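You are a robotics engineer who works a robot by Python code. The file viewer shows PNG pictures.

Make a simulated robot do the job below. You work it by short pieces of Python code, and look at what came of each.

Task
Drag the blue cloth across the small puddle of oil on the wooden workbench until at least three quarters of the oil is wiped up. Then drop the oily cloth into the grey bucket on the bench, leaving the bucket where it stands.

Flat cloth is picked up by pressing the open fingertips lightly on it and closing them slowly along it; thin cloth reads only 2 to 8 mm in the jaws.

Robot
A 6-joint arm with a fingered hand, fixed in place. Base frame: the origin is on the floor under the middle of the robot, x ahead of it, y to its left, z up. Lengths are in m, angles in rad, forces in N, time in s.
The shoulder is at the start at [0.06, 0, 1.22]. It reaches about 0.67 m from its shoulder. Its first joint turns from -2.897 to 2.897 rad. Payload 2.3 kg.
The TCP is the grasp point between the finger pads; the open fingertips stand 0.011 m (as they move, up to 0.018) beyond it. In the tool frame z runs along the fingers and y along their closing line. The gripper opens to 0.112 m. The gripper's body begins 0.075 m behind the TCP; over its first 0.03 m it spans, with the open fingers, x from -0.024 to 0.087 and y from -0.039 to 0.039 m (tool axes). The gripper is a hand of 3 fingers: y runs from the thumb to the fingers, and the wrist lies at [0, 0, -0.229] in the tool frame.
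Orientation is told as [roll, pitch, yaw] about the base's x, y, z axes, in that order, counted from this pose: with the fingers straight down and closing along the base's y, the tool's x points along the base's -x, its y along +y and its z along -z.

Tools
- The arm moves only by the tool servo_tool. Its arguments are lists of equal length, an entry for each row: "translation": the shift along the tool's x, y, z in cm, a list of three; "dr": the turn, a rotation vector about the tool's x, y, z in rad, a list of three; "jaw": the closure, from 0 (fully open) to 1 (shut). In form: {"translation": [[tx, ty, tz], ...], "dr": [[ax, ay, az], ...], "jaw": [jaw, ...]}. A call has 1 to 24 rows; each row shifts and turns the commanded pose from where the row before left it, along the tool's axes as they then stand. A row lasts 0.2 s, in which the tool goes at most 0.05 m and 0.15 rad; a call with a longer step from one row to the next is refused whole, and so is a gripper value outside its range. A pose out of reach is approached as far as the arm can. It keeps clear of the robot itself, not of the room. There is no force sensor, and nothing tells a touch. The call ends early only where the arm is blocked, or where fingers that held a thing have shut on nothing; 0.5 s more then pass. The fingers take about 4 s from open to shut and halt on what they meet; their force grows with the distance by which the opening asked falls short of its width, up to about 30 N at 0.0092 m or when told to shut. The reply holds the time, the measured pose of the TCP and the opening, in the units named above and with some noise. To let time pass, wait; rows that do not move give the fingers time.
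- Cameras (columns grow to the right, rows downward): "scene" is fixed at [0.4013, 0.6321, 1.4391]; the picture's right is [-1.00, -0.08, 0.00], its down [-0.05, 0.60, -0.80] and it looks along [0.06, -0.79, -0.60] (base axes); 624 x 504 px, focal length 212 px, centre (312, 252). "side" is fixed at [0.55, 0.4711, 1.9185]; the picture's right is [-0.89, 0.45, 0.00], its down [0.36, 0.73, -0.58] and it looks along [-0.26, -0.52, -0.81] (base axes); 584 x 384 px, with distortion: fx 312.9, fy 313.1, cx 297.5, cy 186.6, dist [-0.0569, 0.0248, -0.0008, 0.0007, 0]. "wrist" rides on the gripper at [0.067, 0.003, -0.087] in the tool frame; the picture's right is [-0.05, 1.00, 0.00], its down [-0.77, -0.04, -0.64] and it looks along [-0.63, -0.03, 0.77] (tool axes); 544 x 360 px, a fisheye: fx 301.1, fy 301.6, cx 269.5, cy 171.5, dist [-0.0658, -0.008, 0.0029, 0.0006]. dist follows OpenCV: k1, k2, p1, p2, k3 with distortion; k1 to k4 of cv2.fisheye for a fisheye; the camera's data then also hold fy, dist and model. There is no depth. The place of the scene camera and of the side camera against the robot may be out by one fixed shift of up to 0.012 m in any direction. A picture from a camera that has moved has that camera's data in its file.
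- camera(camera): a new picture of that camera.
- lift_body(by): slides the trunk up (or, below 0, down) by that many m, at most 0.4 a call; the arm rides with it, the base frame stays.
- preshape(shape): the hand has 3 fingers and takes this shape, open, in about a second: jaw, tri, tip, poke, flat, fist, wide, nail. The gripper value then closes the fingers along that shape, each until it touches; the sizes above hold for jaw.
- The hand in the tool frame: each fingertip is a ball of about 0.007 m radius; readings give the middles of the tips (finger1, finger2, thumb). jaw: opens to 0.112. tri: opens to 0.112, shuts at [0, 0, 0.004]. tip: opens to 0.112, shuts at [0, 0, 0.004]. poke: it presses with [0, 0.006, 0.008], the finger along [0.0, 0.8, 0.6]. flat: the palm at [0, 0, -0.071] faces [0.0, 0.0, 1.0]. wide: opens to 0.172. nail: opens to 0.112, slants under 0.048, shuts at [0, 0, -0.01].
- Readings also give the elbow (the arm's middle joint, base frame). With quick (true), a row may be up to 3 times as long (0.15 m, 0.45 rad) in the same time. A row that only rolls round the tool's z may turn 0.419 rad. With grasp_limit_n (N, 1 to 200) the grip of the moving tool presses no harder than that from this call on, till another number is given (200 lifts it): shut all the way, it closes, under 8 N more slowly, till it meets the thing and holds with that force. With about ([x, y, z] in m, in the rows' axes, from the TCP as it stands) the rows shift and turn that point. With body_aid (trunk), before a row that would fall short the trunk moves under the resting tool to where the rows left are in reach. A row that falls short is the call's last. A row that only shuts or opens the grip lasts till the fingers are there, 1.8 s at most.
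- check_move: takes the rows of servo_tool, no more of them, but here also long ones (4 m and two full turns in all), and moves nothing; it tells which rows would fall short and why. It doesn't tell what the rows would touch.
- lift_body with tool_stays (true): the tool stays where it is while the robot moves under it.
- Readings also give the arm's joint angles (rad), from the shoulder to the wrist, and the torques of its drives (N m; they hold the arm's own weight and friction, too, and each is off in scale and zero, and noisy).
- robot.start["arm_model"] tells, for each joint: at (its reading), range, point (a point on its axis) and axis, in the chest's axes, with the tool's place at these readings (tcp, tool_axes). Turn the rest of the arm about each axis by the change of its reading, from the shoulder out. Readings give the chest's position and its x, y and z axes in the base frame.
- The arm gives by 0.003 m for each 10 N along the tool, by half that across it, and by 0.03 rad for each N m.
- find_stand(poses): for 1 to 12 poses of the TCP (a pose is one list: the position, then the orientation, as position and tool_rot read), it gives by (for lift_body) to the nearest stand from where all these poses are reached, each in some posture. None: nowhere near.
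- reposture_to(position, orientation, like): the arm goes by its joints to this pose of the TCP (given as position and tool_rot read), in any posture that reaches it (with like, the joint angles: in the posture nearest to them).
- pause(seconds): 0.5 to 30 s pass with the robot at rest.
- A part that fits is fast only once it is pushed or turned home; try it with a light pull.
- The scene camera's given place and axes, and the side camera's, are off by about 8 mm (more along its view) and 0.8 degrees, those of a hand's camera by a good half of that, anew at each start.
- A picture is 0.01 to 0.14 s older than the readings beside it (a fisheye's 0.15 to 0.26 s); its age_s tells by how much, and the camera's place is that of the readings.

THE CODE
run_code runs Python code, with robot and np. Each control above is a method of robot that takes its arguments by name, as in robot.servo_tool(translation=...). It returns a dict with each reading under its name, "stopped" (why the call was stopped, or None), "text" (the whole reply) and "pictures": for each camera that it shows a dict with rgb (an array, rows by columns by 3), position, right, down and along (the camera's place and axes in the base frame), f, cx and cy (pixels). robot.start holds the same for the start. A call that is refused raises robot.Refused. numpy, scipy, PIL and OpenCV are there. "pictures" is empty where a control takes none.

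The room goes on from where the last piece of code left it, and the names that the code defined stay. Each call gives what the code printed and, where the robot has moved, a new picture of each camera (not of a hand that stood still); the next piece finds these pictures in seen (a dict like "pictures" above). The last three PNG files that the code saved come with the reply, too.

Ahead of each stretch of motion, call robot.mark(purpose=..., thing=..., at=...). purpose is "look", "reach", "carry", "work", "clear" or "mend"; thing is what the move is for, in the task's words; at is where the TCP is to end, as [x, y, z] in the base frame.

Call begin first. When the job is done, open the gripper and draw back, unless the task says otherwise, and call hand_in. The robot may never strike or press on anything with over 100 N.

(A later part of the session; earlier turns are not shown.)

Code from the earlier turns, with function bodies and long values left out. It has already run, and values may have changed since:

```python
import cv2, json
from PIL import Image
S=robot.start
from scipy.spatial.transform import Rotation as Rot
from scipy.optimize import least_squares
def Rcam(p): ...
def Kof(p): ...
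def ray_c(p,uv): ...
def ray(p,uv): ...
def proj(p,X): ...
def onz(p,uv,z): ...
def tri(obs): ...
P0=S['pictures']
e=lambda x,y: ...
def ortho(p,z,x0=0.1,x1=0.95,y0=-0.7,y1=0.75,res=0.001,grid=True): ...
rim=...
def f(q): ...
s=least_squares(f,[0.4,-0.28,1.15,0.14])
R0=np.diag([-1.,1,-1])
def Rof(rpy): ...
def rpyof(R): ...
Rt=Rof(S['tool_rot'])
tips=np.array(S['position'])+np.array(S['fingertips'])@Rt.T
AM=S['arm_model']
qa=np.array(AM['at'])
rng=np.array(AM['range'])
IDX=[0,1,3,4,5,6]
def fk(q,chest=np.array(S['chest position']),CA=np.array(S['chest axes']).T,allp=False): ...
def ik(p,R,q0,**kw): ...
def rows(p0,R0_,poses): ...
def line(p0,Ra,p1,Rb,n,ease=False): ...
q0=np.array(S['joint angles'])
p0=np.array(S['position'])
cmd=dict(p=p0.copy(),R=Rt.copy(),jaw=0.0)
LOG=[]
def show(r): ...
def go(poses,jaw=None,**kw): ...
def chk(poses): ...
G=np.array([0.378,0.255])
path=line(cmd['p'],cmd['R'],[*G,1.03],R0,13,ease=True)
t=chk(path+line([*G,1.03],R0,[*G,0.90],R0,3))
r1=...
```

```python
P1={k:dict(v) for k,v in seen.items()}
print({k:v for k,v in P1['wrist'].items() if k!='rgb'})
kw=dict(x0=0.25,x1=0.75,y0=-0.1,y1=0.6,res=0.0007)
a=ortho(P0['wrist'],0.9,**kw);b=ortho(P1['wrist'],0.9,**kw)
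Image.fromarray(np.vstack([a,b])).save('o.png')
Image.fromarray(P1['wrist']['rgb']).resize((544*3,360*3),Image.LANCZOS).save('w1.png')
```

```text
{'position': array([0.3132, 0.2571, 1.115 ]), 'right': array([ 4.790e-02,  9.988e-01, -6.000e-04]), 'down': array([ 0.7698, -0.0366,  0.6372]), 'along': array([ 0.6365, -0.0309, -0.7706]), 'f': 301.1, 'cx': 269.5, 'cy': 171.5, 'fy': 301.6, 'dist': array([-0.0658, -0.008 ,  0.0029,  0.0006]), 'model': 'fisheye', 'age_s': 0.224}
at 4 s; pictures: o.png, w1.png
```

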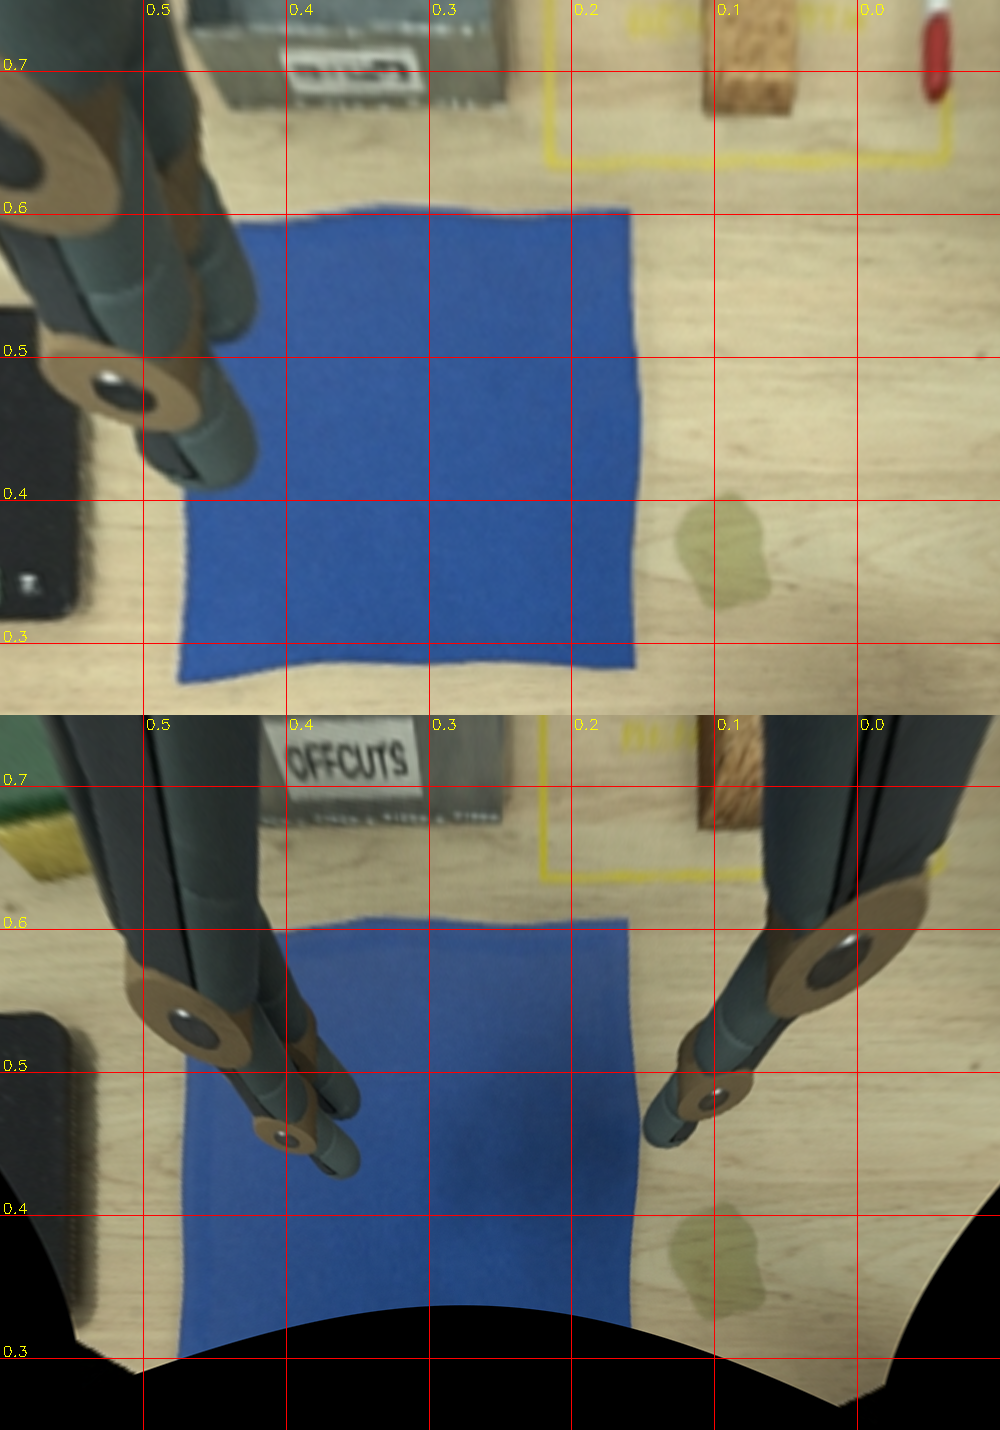

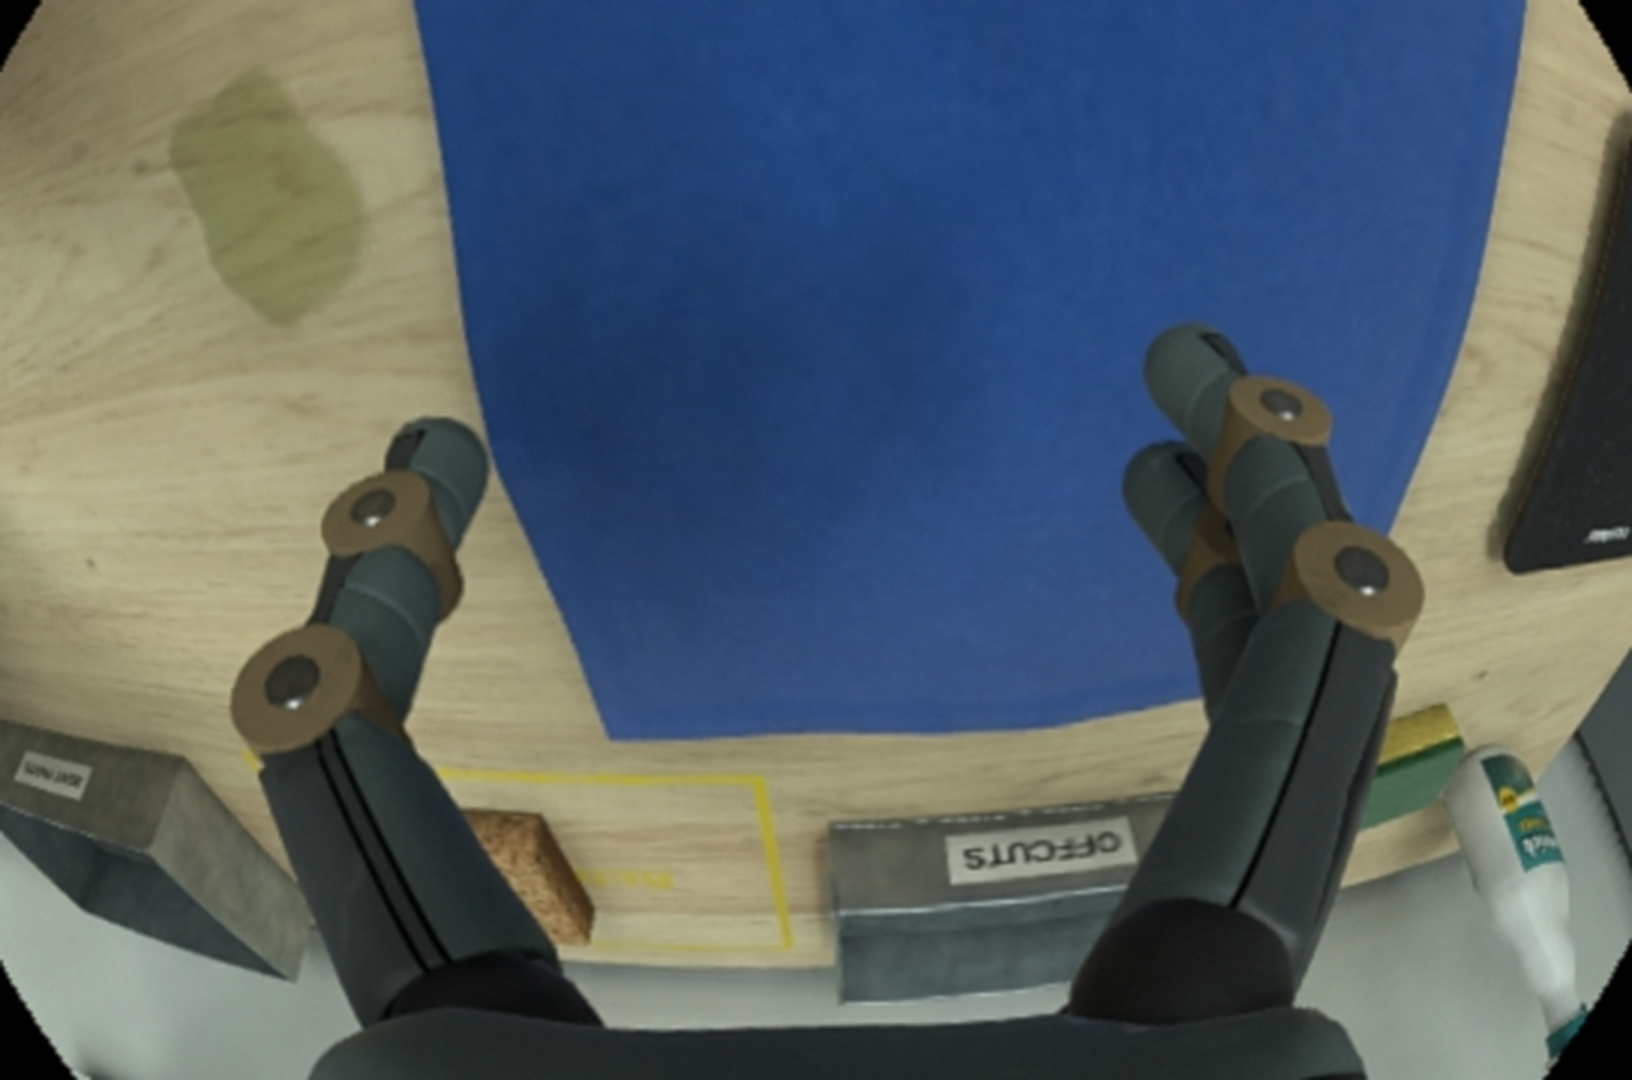

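```python
def corr(p,d):
    q=dict(p);R=Rcam(p);q['position']=p['position']+R@d[:3];R2=R@Rot.from_rotvec(d[3:]).as_matrix()
    q['right'],q['down'],q['along']=R2.T;return q
V={'sc':('scene',P0['scene']),'sd':('side',P0['side']),'w0':('wrist',P0['wrist']),'w1':('wrist',P1['wrist'])}
O={'cnr':(1,dict(sc=e(1069,893),w0=e(853,145),sd=e(986,792))),
'cfr':(1,dict(sc=e(776,875),w0=e(867,547),sd=e(715,921),w1=e(609,741))),
'cnl':(1,dict(sc=e(1125,1256),w0=e(1316,157),sd=e(1155,1073))),
'y1':(0,dict(sc=e(725,918),w0=e(937,574),sd=e(699,993),w1=e(758,780))),
'y2':(0,dict(sc=e(796,755),w0=e(603,588),sd=e(619,759))),
'y3':(0,dict(w0=e(926,719),sd=e(503,1087),w1=e(790,947))),
'knot':(0,dict(w0=e(537,456),sd=e(724,693),w1=e(91,563),sc=e(896,748))),
'knot2':(0,dict(sc=e(510,1480),w1=e(1481,676))),
'oilfar':(0,dict(w0=e(758,325),w1=e(285,325))),
'oilnear':(0,dict(w0=e(764,209),w1=e(253,68))),
}
RT1=Rof(r1['tool_rot']);tips1=np.array(r1['position'])+np.array([[0.0103,0.051,0.0037],[-0.0103,0.051,0.0037],[0,-0.0518,0.003]])@RT1.T
KN=[('w1',tips1[0],e(1193,371)),('w1',tips1[1],e(1167,487)),('w1',tips1[2],e(440,464))]
names=list(O)
def unpack(x): return dict(scene=x[0:6],side=x[6:12],wrist=x[12:18]),x[18],x[19],x[20:].reshape(-1,2)
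def res(x):
    D,zb,dc,XY=unpack(x);r=[]
    C={k:corr(p,D[c]) for k,(c,p) in V.items()}
    for n,xy in zip(names,XY):
        for v,uv in O[n][1].items(): r+=list((proj(C[v],[*xy,zb+dc*O[n][0]])[0]-uv)/0.6)
    for v,X,uv in KN: r+=list((proj(C[v],X)[0]-uv)/2.0)
    for c,(a,b) in dict(scene=(0.009,0.012),side=(0.009,0.012),wrist=(0.004,0.007)).items(): r+=list(D[c][:3]/a)+list(D[c][3:]/b)
    r.append((dc-0.002)/0.002)
    return np.array(r)
x0=np.r_[np.zeros(18),0.9,0.002,np.concatenate([onz(V[list(O[n][1])[0]][1],list(O[n][1].values())[0],0.9)[0,:2] for n in names])]
s=least_squares(res,x0,x_scale=0.01);D,zb,dc,XY=unpack(s.x)
sd=np.sqrt(np.diag(np.linalg.inv(s.jac.T@s.jac)))
print({k:v.round(4) for k,v in D.items()},zb,sd[18],dc,dict(zip(names,XY.round(4).tolist())),np.round(s.fun,1))
```

```text
{'scene': array([ 0.0047, -0.001 ,  0.0027, -0.0002,  0.002 , -0.0036]), 'side': array([-0.0029,  0.0024,  0.004 , -0.0062, -0.0069, -0.0084]), 'wrist': array([ 0.0004,  0.0044, -0.0044, -0.0046,  0.0013,  0.0095])} 0.9009071891714807 0.0016354081731156597 0.004566245880006322 {'cnr': [0.2859, 0.1591], 'cfr': [0.61, 0.16], 'cnl': [0.2774, 0.4801], 'y1': [0.6481, 0.2185], 'y2': [0.6467, -0.0626], 'y3': [0.8482, 0.218], 'knot': [0.5071, -0.0877], 'knot2': [0.6344, 0.6085], 'oilfar': [0.4109, 0.0904], 'oilnear': [0.3268, 0.1029]} [ 0.5 -0.6  0.3  0.2 -0.2 -0.  -0.2 -0.4 -0.4  0.1 -0.6  0.3  0.3 -0.8
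 -0.1  0.4 -0.4  0.1  0.2 -0.4 -0.  -0.6 -0.1  0.1  0.   0.   0.2 -0.2
 -0.8  0.3 -0.  -0.4  0.1 -0.4  0.3  0.5  0.1 -0.  -0.1 -0.3 -0.6  0.1
  0.4  0.6 -0.1  0.2  0.1  1.   0.3 -0.1  0.6  0.7 -0.7  0.2  0.4 -0.2
  1.  -0.3 -0.6  0.2  0.1 -0.7  0.1  0.4 -0.1  0.5  0.5 -0.1  0.3 -0.
  0.2 -0.3 -0.3  0.3  0.4 -0.5 -0.6 -0.7  0.1  1.1 -1.1 -0.7  0.2  1.4
  1.3]
at 4 s; pictures: none, as the robot has not moved
```

```python
def avg(n=6):
    L=[robot.camera(camera='wrist') for _ in range(n)]
    if 'position' not in L[0]: print(L[0]['text']); return
    o={k:np.mean([l[k] for l in L],0) for k in ['position','tool_rot','opening','fingertips','joint torques','joint angles'] if k in L[0]}
    for k,v in o.items(): print('  avg',k,np.round(v,4).tolist())
    return o
robot.mark(purpose='reach',thing='blue cloth',at=[*G,0.913])
r2=go(line(cmd['p'],R0,[*G,0.92],R0,6,ease=True))
a2=avg()
```

```text
cmd [0.378 0.255 0.92 ]
t 5.4 pos [0.3787, 0.2534, 0.9192] rot [0.0, -0.001, -0.002] open 0.0873 stopped None
  tips [[0.0109, 0.0506, 0.0036], [-0.0103, 0.0515, 0.0038], [-0.0004, -0.0518, 0.0026]] 
  q [-0.668, 1.25, 0.0, 1.035, -0.265, 1.0, -1.168] 
  tau [0.15, -6.97, 0.21, -2.61, 0.08, -0.06, 0.02] chest [-0.0006, 0.0023, 1.2204]
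taken
at 5 s; pictures: scene, wrist, side
```

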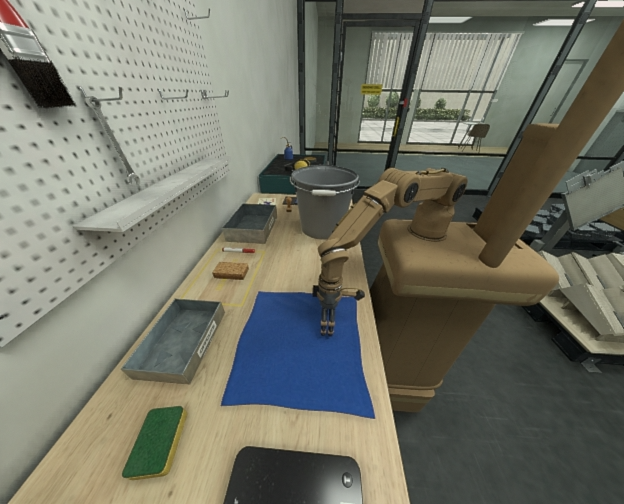

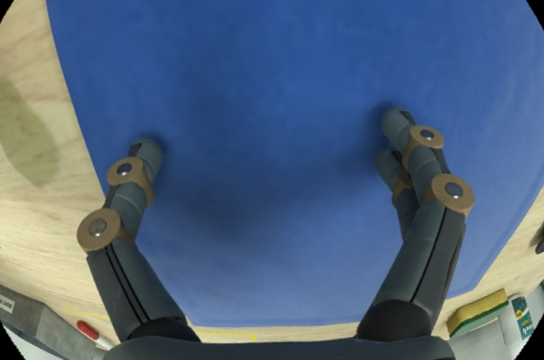

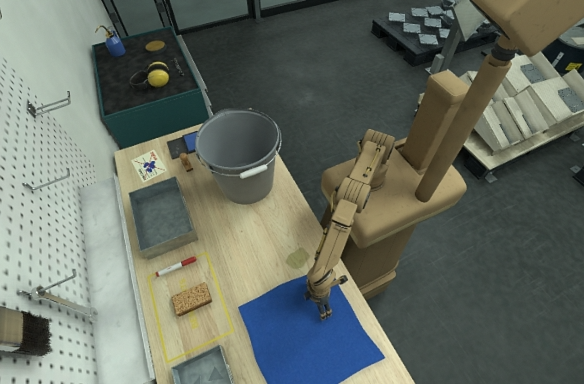

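```python
P2={k:dict(v) for k,v in seen.items()}
base=r2['joint torques'][1]
for z in [0.915,0.9125,0.9105]:
    r=go([([*G,z],R0)])
    if r['joint torques'][1]-base>1.2: break
```

```text
cmd [0.378 0.255 0.915]
t 5.9 pos [0.3784, 0.2525, 0.9158] rot [0.0, -0.001, -0.002] open 0.0873 stopped None
  tips [[0.0109, 0.0506, 0.0036], [-0.0103, 0.0515, 0.0038], [-0.0004, -0.0518, 0.0026]] 
  q [-0.667, 1.26, 0.0, 1.031, -0.262, 0.988, -1.166] 
  tau [0.11, -7.64, 0.14, -2.31, 0.04, -0.14, -0.01] chest [-0.0006, 0.0023, 1.2204]
cmd [0.378  0.255  0.9125]
t 6.4 pos [0.3784, 0.2544, 0.9135] rot [0.002, -0.001, -0.002] open 0.0874 stopped None
  tips [[0.0109, 0.0506, 0.0036], [-0.0103, 0.0515, 0.0038], [-0.0004, -0.0518, 0.0026]] 
  q [-0.667, 1.267, 0.0, 1.03, -0.258, 0.983, -1.166] 
  tau [-0.04, -5.59, 0.28, -2.21, 0.11, -0.11, -0.01] chest [-0.001, 0.0019, 1.2205]
at 6 s; pictures: scene, wrist, side
```

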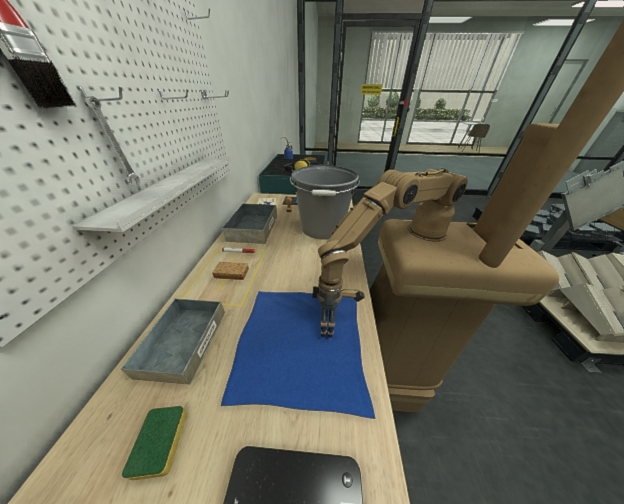

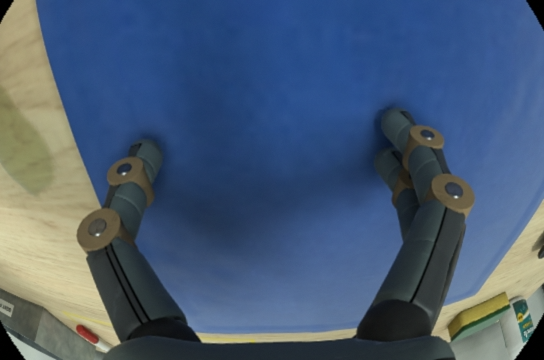

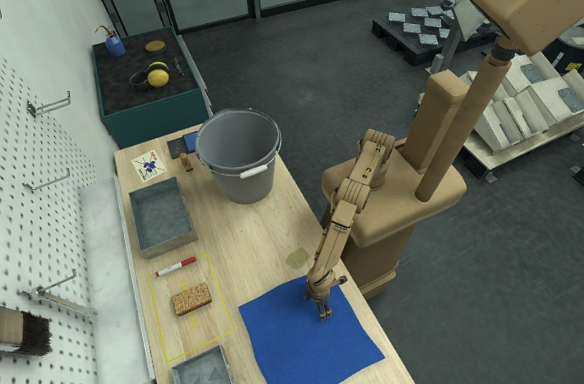

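```python
robot.mark(purpose='reach',thing='blue cloth',at=[*G,0.912])
r=go([([*G,0.912],R0)]*10,jaw=np.linspace(0.24,0.6,10))
```

```text
cmd [0.378 0.255 0.912]
t 12.0 pos [0.3783, 0.2538, 0.9154] rot [0.004, -0.003, -0.002] open 0.0448 stopped None
  tips [[0.0097, 0.0293, 0.004], [-0.0104, 0.0294, 0.0034], [-0.0002, -0.0291, 0.0033]] 
  q [-0.667, 1.265, 0.0, 1.028, -0.26, 0.984, -1.166] 
  tau [-0.06, -4.99, 0.17, -1.88, -0.07, 0.06, 0.0] chest [-0.0001, 0.0024, 1.2206]
at 12 s; pictures: scene, wrist, side
```

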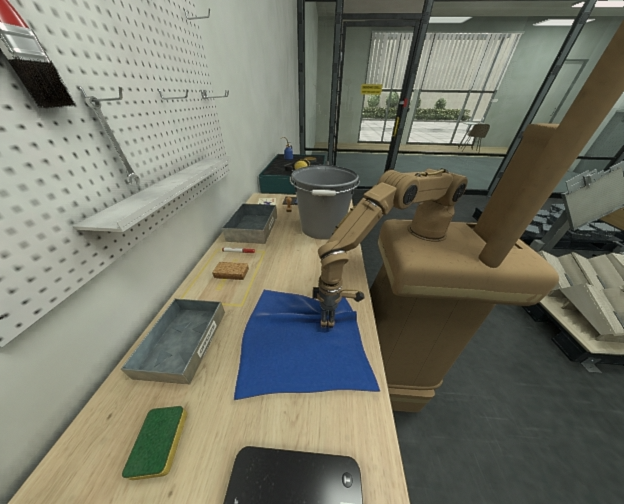

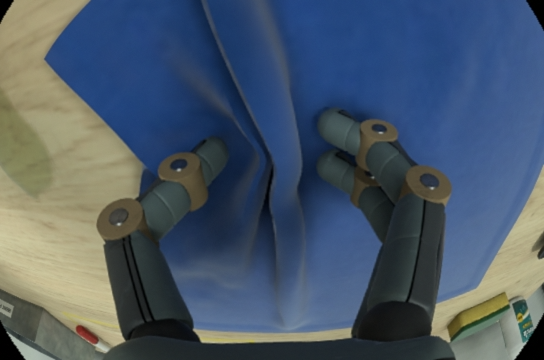

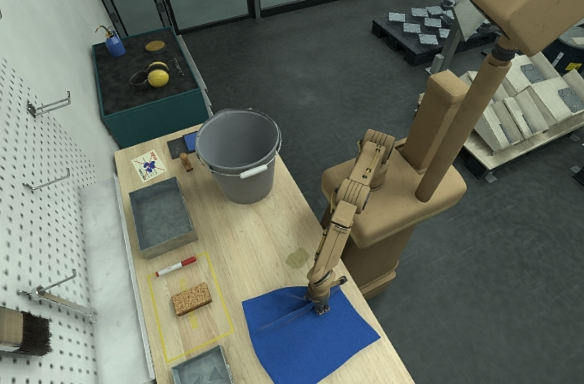

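```python
r=go([([*G,0.9125],R0)]*6,jaw=np.linspace(0.667,1.0,6))
```

```text
cmd [0.378  0.255  0.9125]
t 14.7 pos [0.3793, 0.2544, 0.9136] rot [0.002, -0.001, -0.002] open 0.0154 stopped None
  tips [[0.0102, 0.0099, 0.0024], [-0.0101, 0.0109, 0.0025], [0.0, -0.0067, -0.0015]] 
  q [-0.665, 1.271, 0.0, 1.019, -0.262, 0.991, -1.168] 
  tau [0.07, -6.77, 0.23, -2.27, -0.02, 0.03, 0.0] chest [0.0003, 0.0028, 1.2206]
at 15 s; pictures: scene, wrist, side
```

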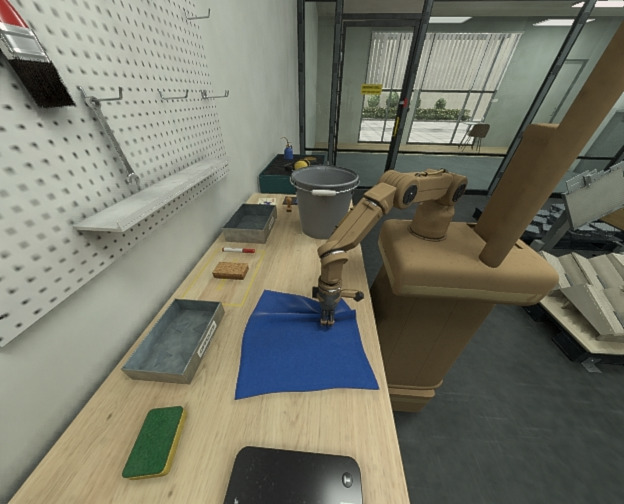

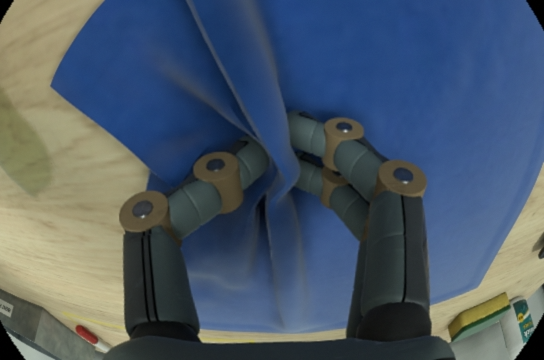

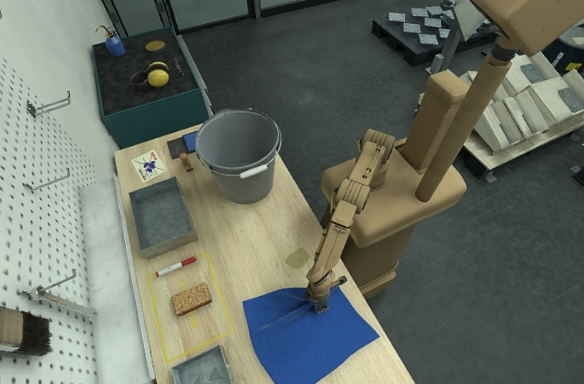

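```python
E=[0.366,-0.02,0.9125]
path=line(cmd['p'],R0,E,R0,20,ease=True)
t=chk(path)
if t.startswith('every row'):
    robot.mark(purpose='work',thing='blue cloth across the puddle of oil',at=E)
    r=go(path)
```

```text
every row is in reach
fingertips at the last pose, as now bent (base frame): [[0.358, -0.012, 0.91], [0.378, -0.011, 0.909], [0.368, -0.029, 0.913]]
cmd [ 0.366  -0.02    0.9125]
t 19.0 pos [0.3678, -0.0205, 0.9133] rot [0.004, -0.001, -0.002] open 0.0154 stopped None
  tips [[0.0102, 0.0099, 0.0024], [-0.0101, 0.0109, 0.0025], [0.0, -0.0067, -0.0015]] 
  q [0.079, 0.955, 0.0, 1.817, -0.094, 0.428, -1.77] 
  tau [0.12, -5.21, 0.13, -1.41, -0.16, -0.05, -0.01] chest [0.0002, 0.0019, 1.2206]
at 19 s; pictures: scene, wrist, side
```

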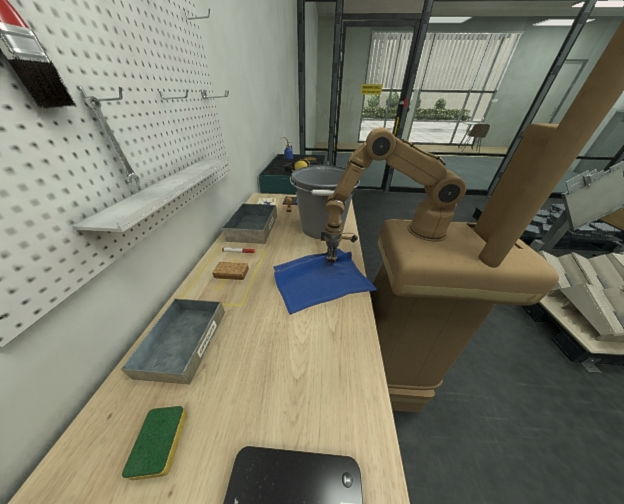

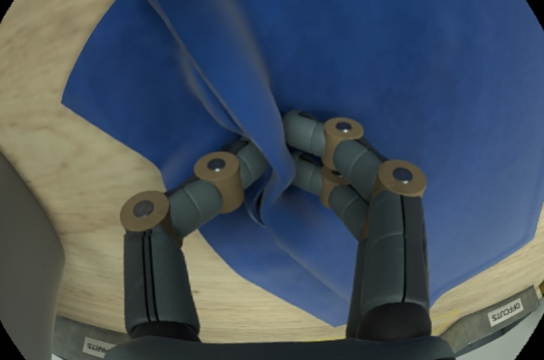

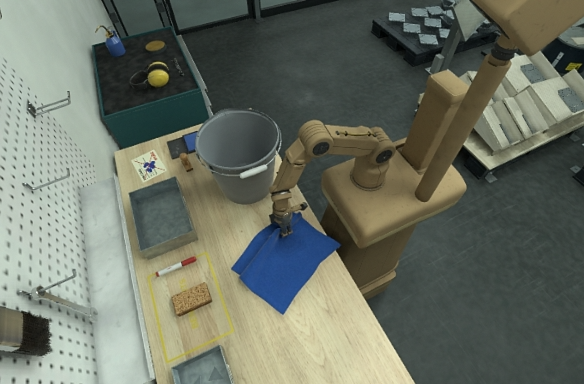

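```python
P3={k:dict(v) for k,v in seen.items()}
kw=dict(x0=0.15,x1=0.75,y0=-0.3,y1=0.5,res=0.0008)
a=ortho(corr(P3['scene'],D['scene']),0.902,**kw);b=ortho(corr(P3['side'],D['side']),0.902,**kw)
Image.fromarray(np.hstack([a,b])).save('o.png')
def f(q):
    r=[]
    for c,l in rim.items():
        X=onz(corr(P0[c],D[c]),l,q[2]); r+=list(np.hypot(X[:,0]-q[0],X[:,1]-q[1])-q[3])
    return r
s=least_squares(f,[0.4,-0.28,1.15,0.14]);print('rim',s.x.round(4),np.round(s.fun,3))
kw=dict(x0=0.2,x1=0.6,y0=-0.5,y1=-0.08,res=0.0007)
Image.fromarray(np.hstack([ortho(corr(P0[c],D[c]),1.16,**kw) for c in P0])).save('b.png')
```

```text
rim [ 0.4122 -0.2888  1.1547  0.1431] [-0.008 -0.001  0.004 -0.004 -0.004  0.001  0.001 -0.006 -0.006 -0.007
  0.001 -0.004 -0.001 -0.003 -0.    -0.001  0.002  0.003 -0.005  0.004
  0.008  0.005  0.004  0.009  0.006]
at 19 s; pictures: o.png, b.png
```

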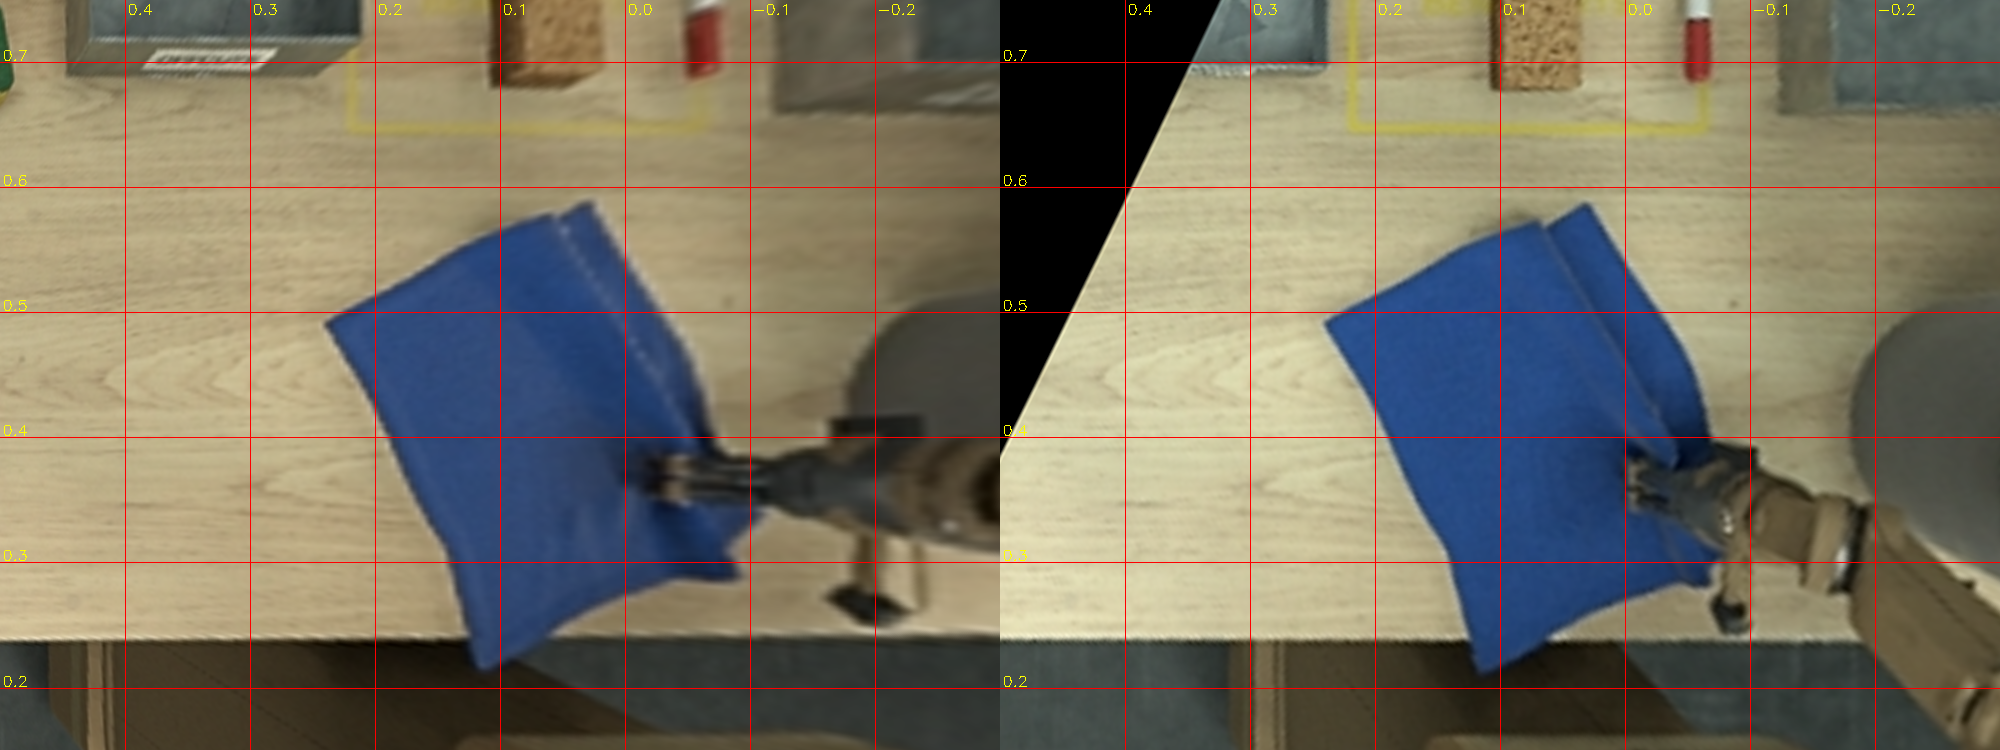

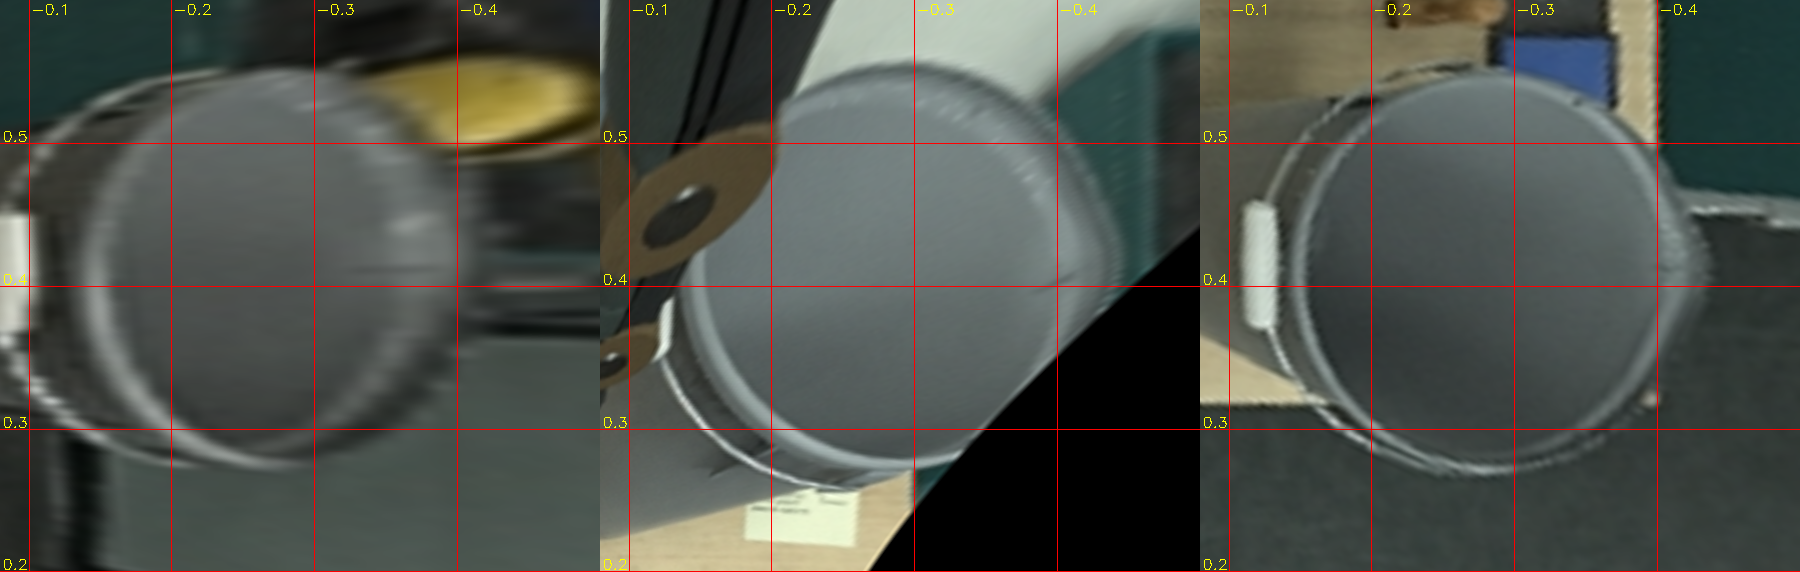

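```python
from scipy.interpolate import PchipInterpolator
def Rty(tilt,yaw): return Rof([0,-np.radians(tilt),np.radians(yaw)])
way=np.array([[0.366,-0.02,0.9125,0,0],[0.372,-0.02,1.09,10,0],[0.385,-0.015,1.28,38,-2],[0.40,-0.02,1.45,66,-5],[0.405,-0.11,1.495,73,-18],[0.408,-0.22,1.49,76,-32],[0.411,-0.283,1.44,72,-39],[0.411,-0.283,1.30,48,-39],[0.411,-0.283,1.19,32,-39]])
def spl(way,n,ease=True):
    way=np.array(way,float)
    d=np.r_[0,np.cumsum(np.linalg.norm(np.diff(way[:,:3],axis=0),axis=1))];f=PchipInterpolator(d/d[-1],way)
    s=np.arange(1,n+1)/n
    if ease: s=0.5*s+0.5*(3*s*s-2*s**3)
    return [(w[:3],Rty(w[3],w[4])) for w in f(s)]
path=spl(way,24,False);q=np.array(r['joint angles'])
for p,R in path:
    q,er=ik(p,R,q);print(p.round(3),q.round(2),round(er,4),'wrist',(p-0.229*R[:,2]).round(3),'cam',(p+R@[0.087,0,-0.087]).round(3))
chk(path)
```

```text
[ 0.367 -0.02   0.958] [ 0.07  0.77  0.    1.91 -0.13  0.51 -1.77] 0.0 wrist [ 0.362 -0.02   1.186] cam [ 0.278 -0.02   1.043]
[ 0.368 -0.02   1.003] [ 0.07  0.6   0.    1.96 -0.14  0.6  -1.8 ] 0.0 wrist [ 0.354 -0.02   1.231] cam [ 0.276 -0.02   1.084]
[ 0.37  -0.02   1.047] [ 0.07  0.43  0.    2.   -0.16  0.69 -1.83] 0.0 wrist [ 0.344 -0.02   1.275] cam [ 0.274 -0.02   1.124]
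[ 0.372 -0.02   1.092] [ 0.07  0.28  0.    2.   -0.19  0.8  -1.87] 0.0 wrist [ 0.332 -0.02   1.318] cam [ 0.271 -0.02   1.163]
[ 0.375 -0.019  1.137] [ 0.08  0.13  0.    1.99 -0.21  0.89 -1.89] 0.0 wrist [ 0.315 -0.019  1.358] cam [ 0.268 -0.019  1.199]
[ 0.378 -0.018  1.182] [ 0.07 -0.02  0.    1.98 -0.21  0.93 -1.9 ] 0.0 wrist [ 0.293 -0.017  1.395] cam [ 0.264 -0.016  1.231]
[ 0.381 -0.016  1.227] [ 0.07 -0.14  0.    1.97 -0.22  0.94 -1.88] 0.0 wrist [ 0.269 -0.013  1.427] cam [ 0.262 -0.013  1.26 ]
[ 0.384 -0.015  1.272] [ 0.06 -0.24  0.    1.92 -0.23  0.96 -1.86] 0.0 wrist [ 0.247 -0.011  1.456] cam [ 0.263 -0.011  1.29 ]
[ 0.388 -0.015  1.319] [ 0.05 -0.31  0.    1.85 -0.25  0.97 -1.84] 0.0 wrist [ 0.228 -0.008  1.483] cam [ 0.265 -0.01   1.321]
[ 0.392 -0.016  1.37 ] [ 0.05 -0.36  0.    1.77 -0.26  0.95 -1.81] 0.0 wrist [ 0.211 -0.006  1.509] cam [ 0.271 -0.01   1.353]
[ 0.397 -0.018  1.416] [ 0.03 -0.38  0.    1.68 -0.28  0.92 -1.77] 0.0 wrist [ 0.198 -0.004  1.529] cam [ 0.278 -0.01   1.383]
[ 0.4   -0.02   1.451] [ 0.02 -0.38  0.    1.6  -0.33  0.9  -1.71] 0.0 wrist [ 0.191 -0.002  1.543] cam [ 0.286 -0.01   1.406]
[ 0.403 -0.05   1.478] [ 0.1  -0.35  0.    1.51 -0.32  0.89 -1.72] 0.0 wrist [ 0.191 -0.013  1.557] cam [ 0.293 -0.031  1.426]
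[ 0.405 -0.101  1.494] [ 0.27 -0.3   0.    1.44 -0.25  0.86 -1.77] 0.0 wrist [ 0.195 -0.038  1.563] cam [ 0.3   -0.069  1.437]
[ 0.406 -0.146  1.494] [ 0.4  -0.26  0.    1.44 -0.19  0.77 -1.78] 0.0 wrist [ 0.203 -0.06   1.556] cam [ 0.307 -0.104  1.434]
[ 0.407 -0.192  1.492] [ 0.52 -0.19  0.    1.42 -0.15  0.69 -1.77] 0.0 wrist [ 0.212 -0.086  1.549] cam [ 0.314 -0.141  1.429]
[ 0.409 -0.235  1.486] [ 0.6  -0.1   0.    1.37 -0.14  0.64 -1.76] 0.0 wrist [ 0.224 -0.112  1.542] cam [ 0.321 -0.176  1.423]
[ 0.411 -0.276  1.456] [ 0.67 -0.02  0.    1.38 -0.14  0.57 -1.72] 0.0 wrist [ 0.238 -0.14   1.521] cam [ 0.326 -0.209  1.397]
[ 0.411 -0.283  1.419] [ 0.68 -0.    0.    1.47 -0.14  0.54 -1.7 ] 0.0 wrist [ 0.244 -0.148  1.5  ] cam [ 0.324 -0.212  1.369]
[ 0.411 -0.283  1.374] [ 0.68  0.04  0.    1.5  -0.16  0.62 -1.73] 0.0 wrist [ 0.255 -0.156  1.484] cam [ 0.319 -0.209  1.34 ]
[ 0.411 -0.283  1.326] [ 0.68  0.12  0.    1.49 -0.19  0.72 -1.76] 0.0 wrist [ 0.27  -0.169  1.466] cam [ 0.316 -0.206  1.31 ]
[ 0.411 -0.283  1.28 ] [ 0.68  0.2   0.    1.48 -0.2   0.78 -1.77] 0.0 wrist [ 0.285 -0.181  1.442] cam [ 0.315 -0.206  1.28 ]
[ 0.411 -0.283  1.235] [ 0.68  0.3   0.    1.48 -0.21  0.81 -1.78] 0.0 wrist [ 0.301 -0.194  1.415] cam [ 0.316 -0.206  1.249]
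[ 0.411 -0.283  1.19 ] [ 0.68  0.41  0.    1.46 -0.22  0.83 -1.79] 0.0 wrist [ 0.317 -0.207  1.384] cam [ 0.318 -0.208  1.218]
every row is in reach
fingertips at the last pose, as now bent (base frame): [[0.413, -0.273, 1.183], [0.428, -0.283, 1.192], [0.408, -0.29, 1.191]]
at 19 s; pictures: scene, wrist, side
```

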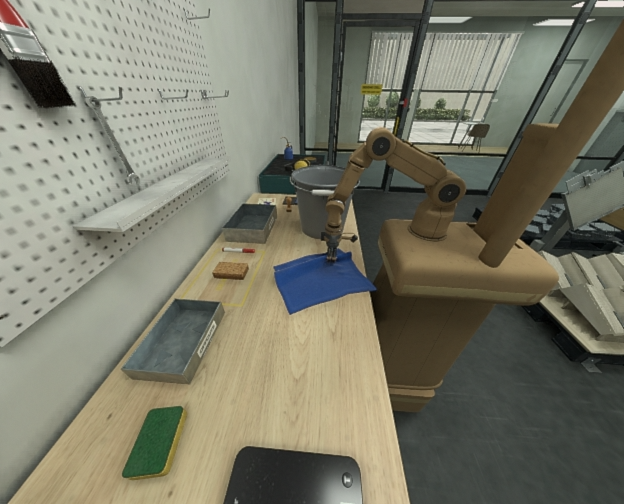

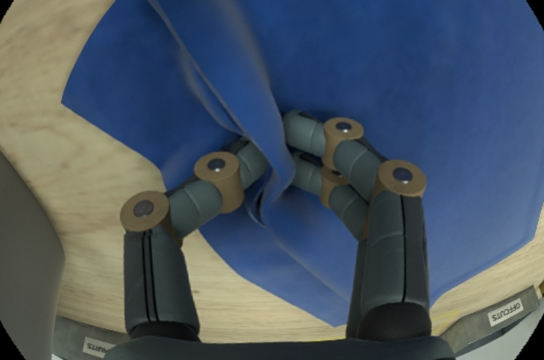

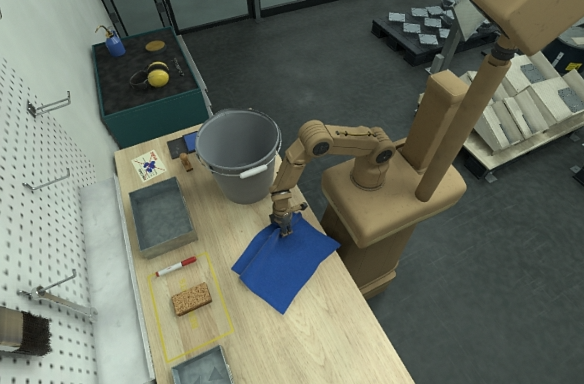

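```python
path=spl([[0.366,-0.02,0.9125,0,0],[0.368,-0.035,0.95,1],[0.378,-0.04,1.09,8]][:0] or [[0.366,-0.02,0.9125,0,0],[0.368,-0.032,0.95,1,0],[0.378,-0.035,1.09,8,0]],13)
robot.mark(purpose='work',thing='blue cloth across the puddle of oil',at=path[-1][0].tolist())
r=go(path)
```

```text
cmd [ 0.378 -0.035  1.09 ]
t 22.2 pos [0.3793, -0.0383, 1.0886] rot [-0.004, -0.135, 0.002] open 0.0151 stopped None
  tips [[0.0102, 0.0099, 0.0024], [-0.0101, 0.0109, 0.0025], [0.0, -0.0067, -0.0015]] 
  q [0.131, 0.354, 0.0, 1.888, -0.211, 0.892, -1.955] 
  tau [-0.05, -4.34, 0.33, -2.8, 0.03, -0.19, 0.01] chest [-0.0016, 0.0026, 1.2202]
at 22 s; pictures: scene, wrist, side
```

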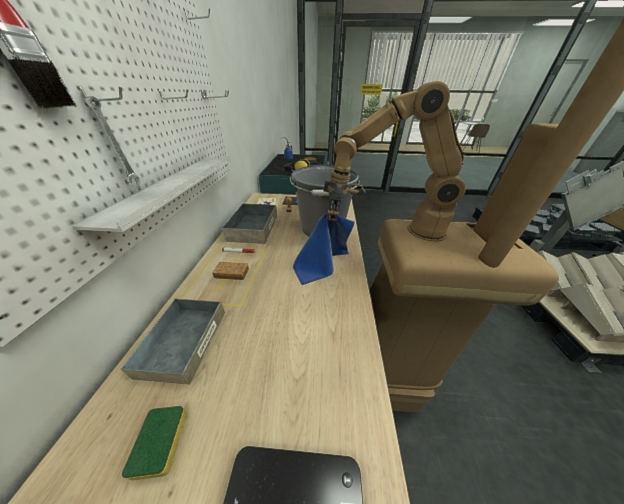

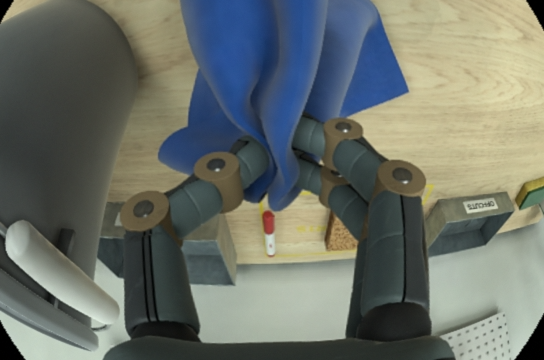

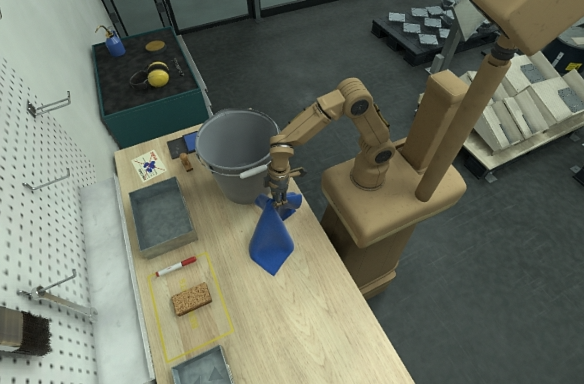

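```python
P4={k:dict(v) for k,v in seen.items()}
kw=dict(x0=0.24,x1=0.52,y0=-0.08,y1=0.24,res=0.0005,grid=False)
Image.fromarray(np.vstack([np.hstack([ortho(corr(P[c],D[c]),0.901,**kw) for c in ['scene','side','wrist']]) for P in (P0,P4)])).save('cmp.png')
```

```text
at 22 s; pictures: cmp.png
```

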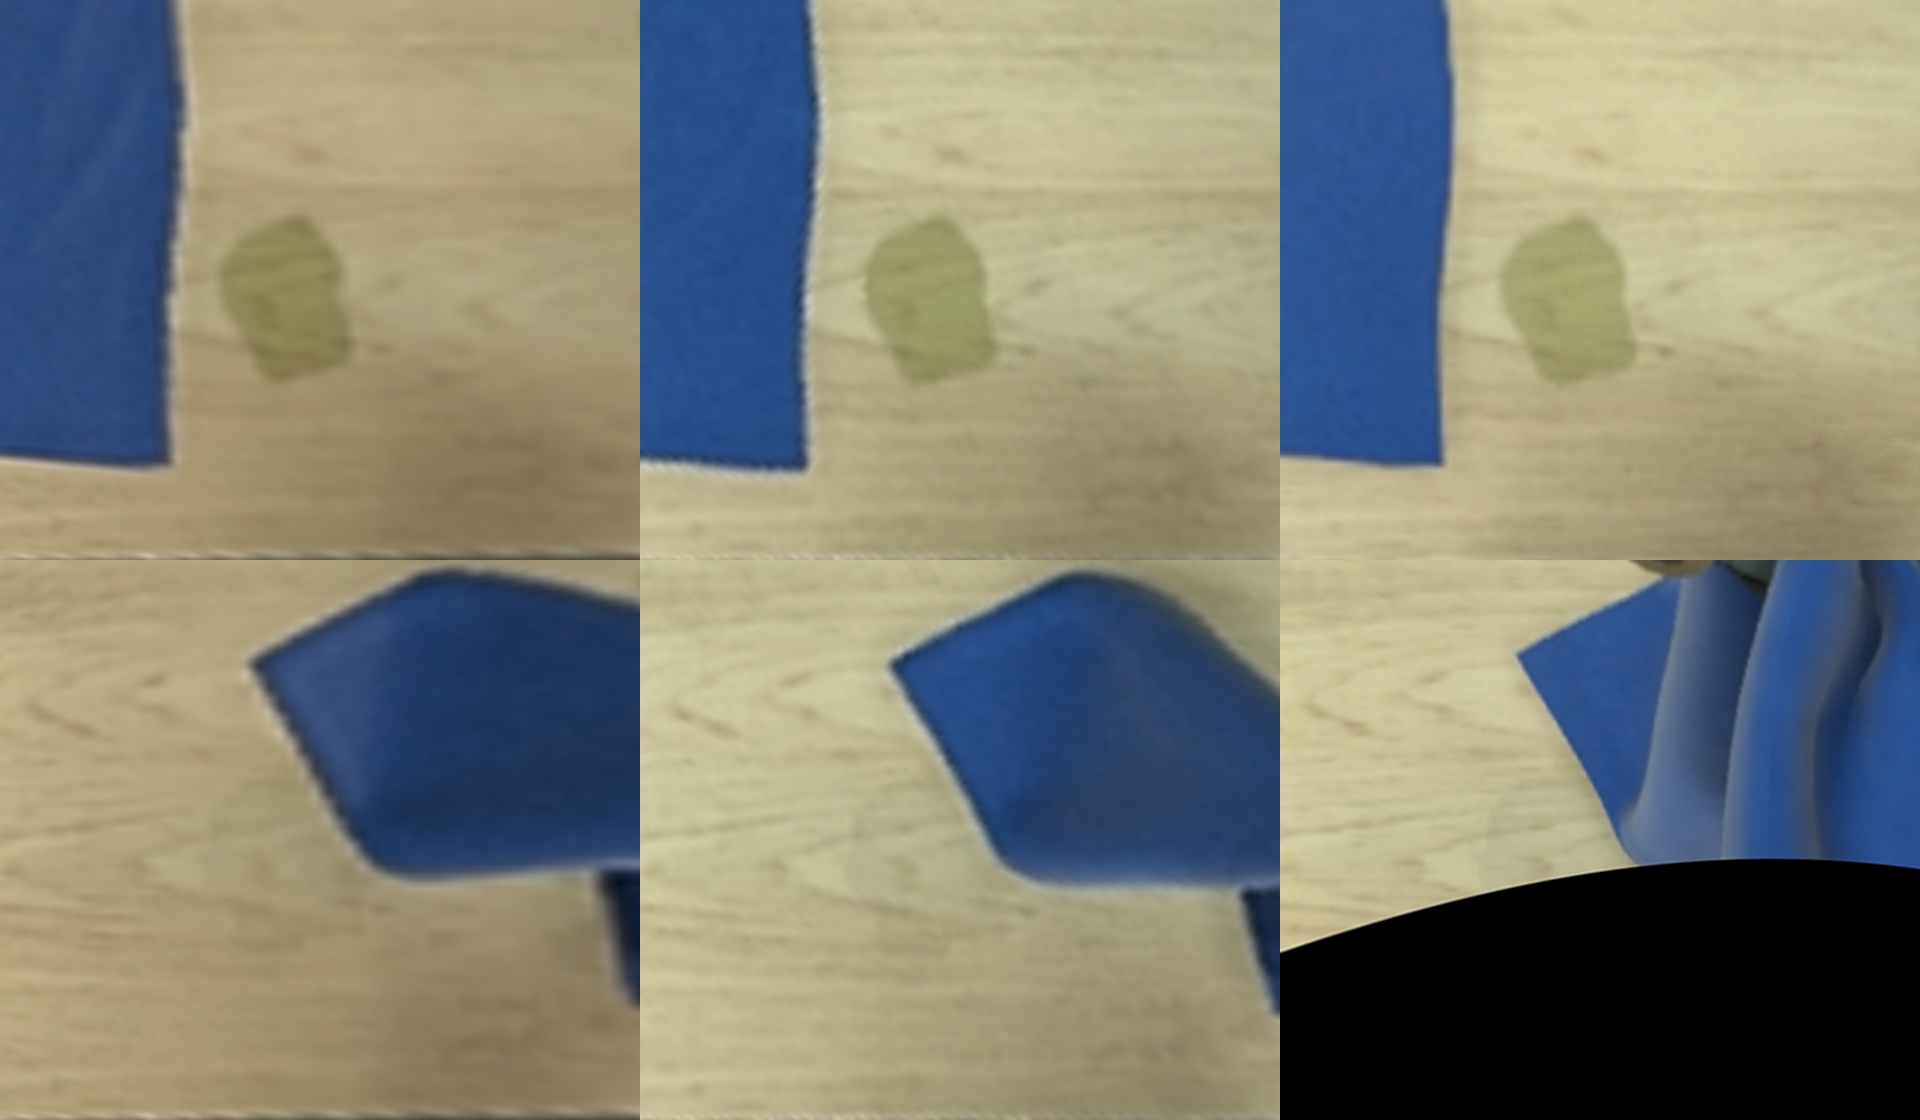

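```python
def stack(c,n=5):
    L=[robot.camera(camera=c)['pictures'][c] for _ in range(n)]
    p=dict(L[0]);p['rgb']=np.mean([l['rgb'].astype(np.float32) for l in L],0);return p
Q={c:stack(c) for c in ['scene','side','wrist']}
def tint(p,c):
    q=corr(p,D[c]);q['rgb']=q['rgb'].astype(np.float32);im=np.maximum(ortho(q,0.901,**kw),1)
    return im,cv2.GaussianBlur(np.log(im[...,1]/im[...,2]),(0,0),2)
out=[]
for c in Q:
    i0,t0=tint(P0[c],c);i1,t1=tint(Q[c],c)
    bg0=np.median(t0[100:450,200:450]);m=np.zeros(t0.shape,bool);m[200:400,200:370]=t0[200:400,200:370]>bg0+0.1
    core=cv2.erode(m.astype(np.uint8),np.ones((15,15)))>0
    ring=(cv2.dilate(m.astype(np.uint8),np.ones((61,61)))>0)&~(cv2.dilate(m.astype(np.uint8),np.ones((21,21)))>0)
    vis=cv2.erode(((i1[...,0]>i1[...,2])&(i1[...,0]>60)).astype(np.uint8),np.ones((31,31)))>0
    print(c,'before',(t0[core].mean()-t0[ring].mean()).round(3),'after',(t1[core&vis].mean()-t1[ring&vis].mean()).round(3),'visible',(core&vis).sum()/core.sum(), (i0[core].mean(0)/i0[ring].mean(0)).round(3),(i1[core&vis].mean(0)/i1[ring&vis].mean(0)).round(3))
    mu=i1[ring&vis].mean(0);out.append(np.clip((i1/mu-1)*600+128,0,255).astype(np.uint8))
Image.fromarray(np.hstack(out)).save('t.png')
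```

```text
scene before 0.175 after -0.004 visible 0.9828283825125826 [0.833 0.859 0.72 ] [0.98  0.995 0.998]
side before 0.168 after -0.004 visible 0.9328189687617614 [0.835 0.862 0.728] [0.989 1.004 1.007]
wrist before 0.15 after -0.008 visible 0.3928296808919646 [0.849 0.878 0.755] [0.984 0.992 1.   ]
at 23 s; pictures: t.png
```

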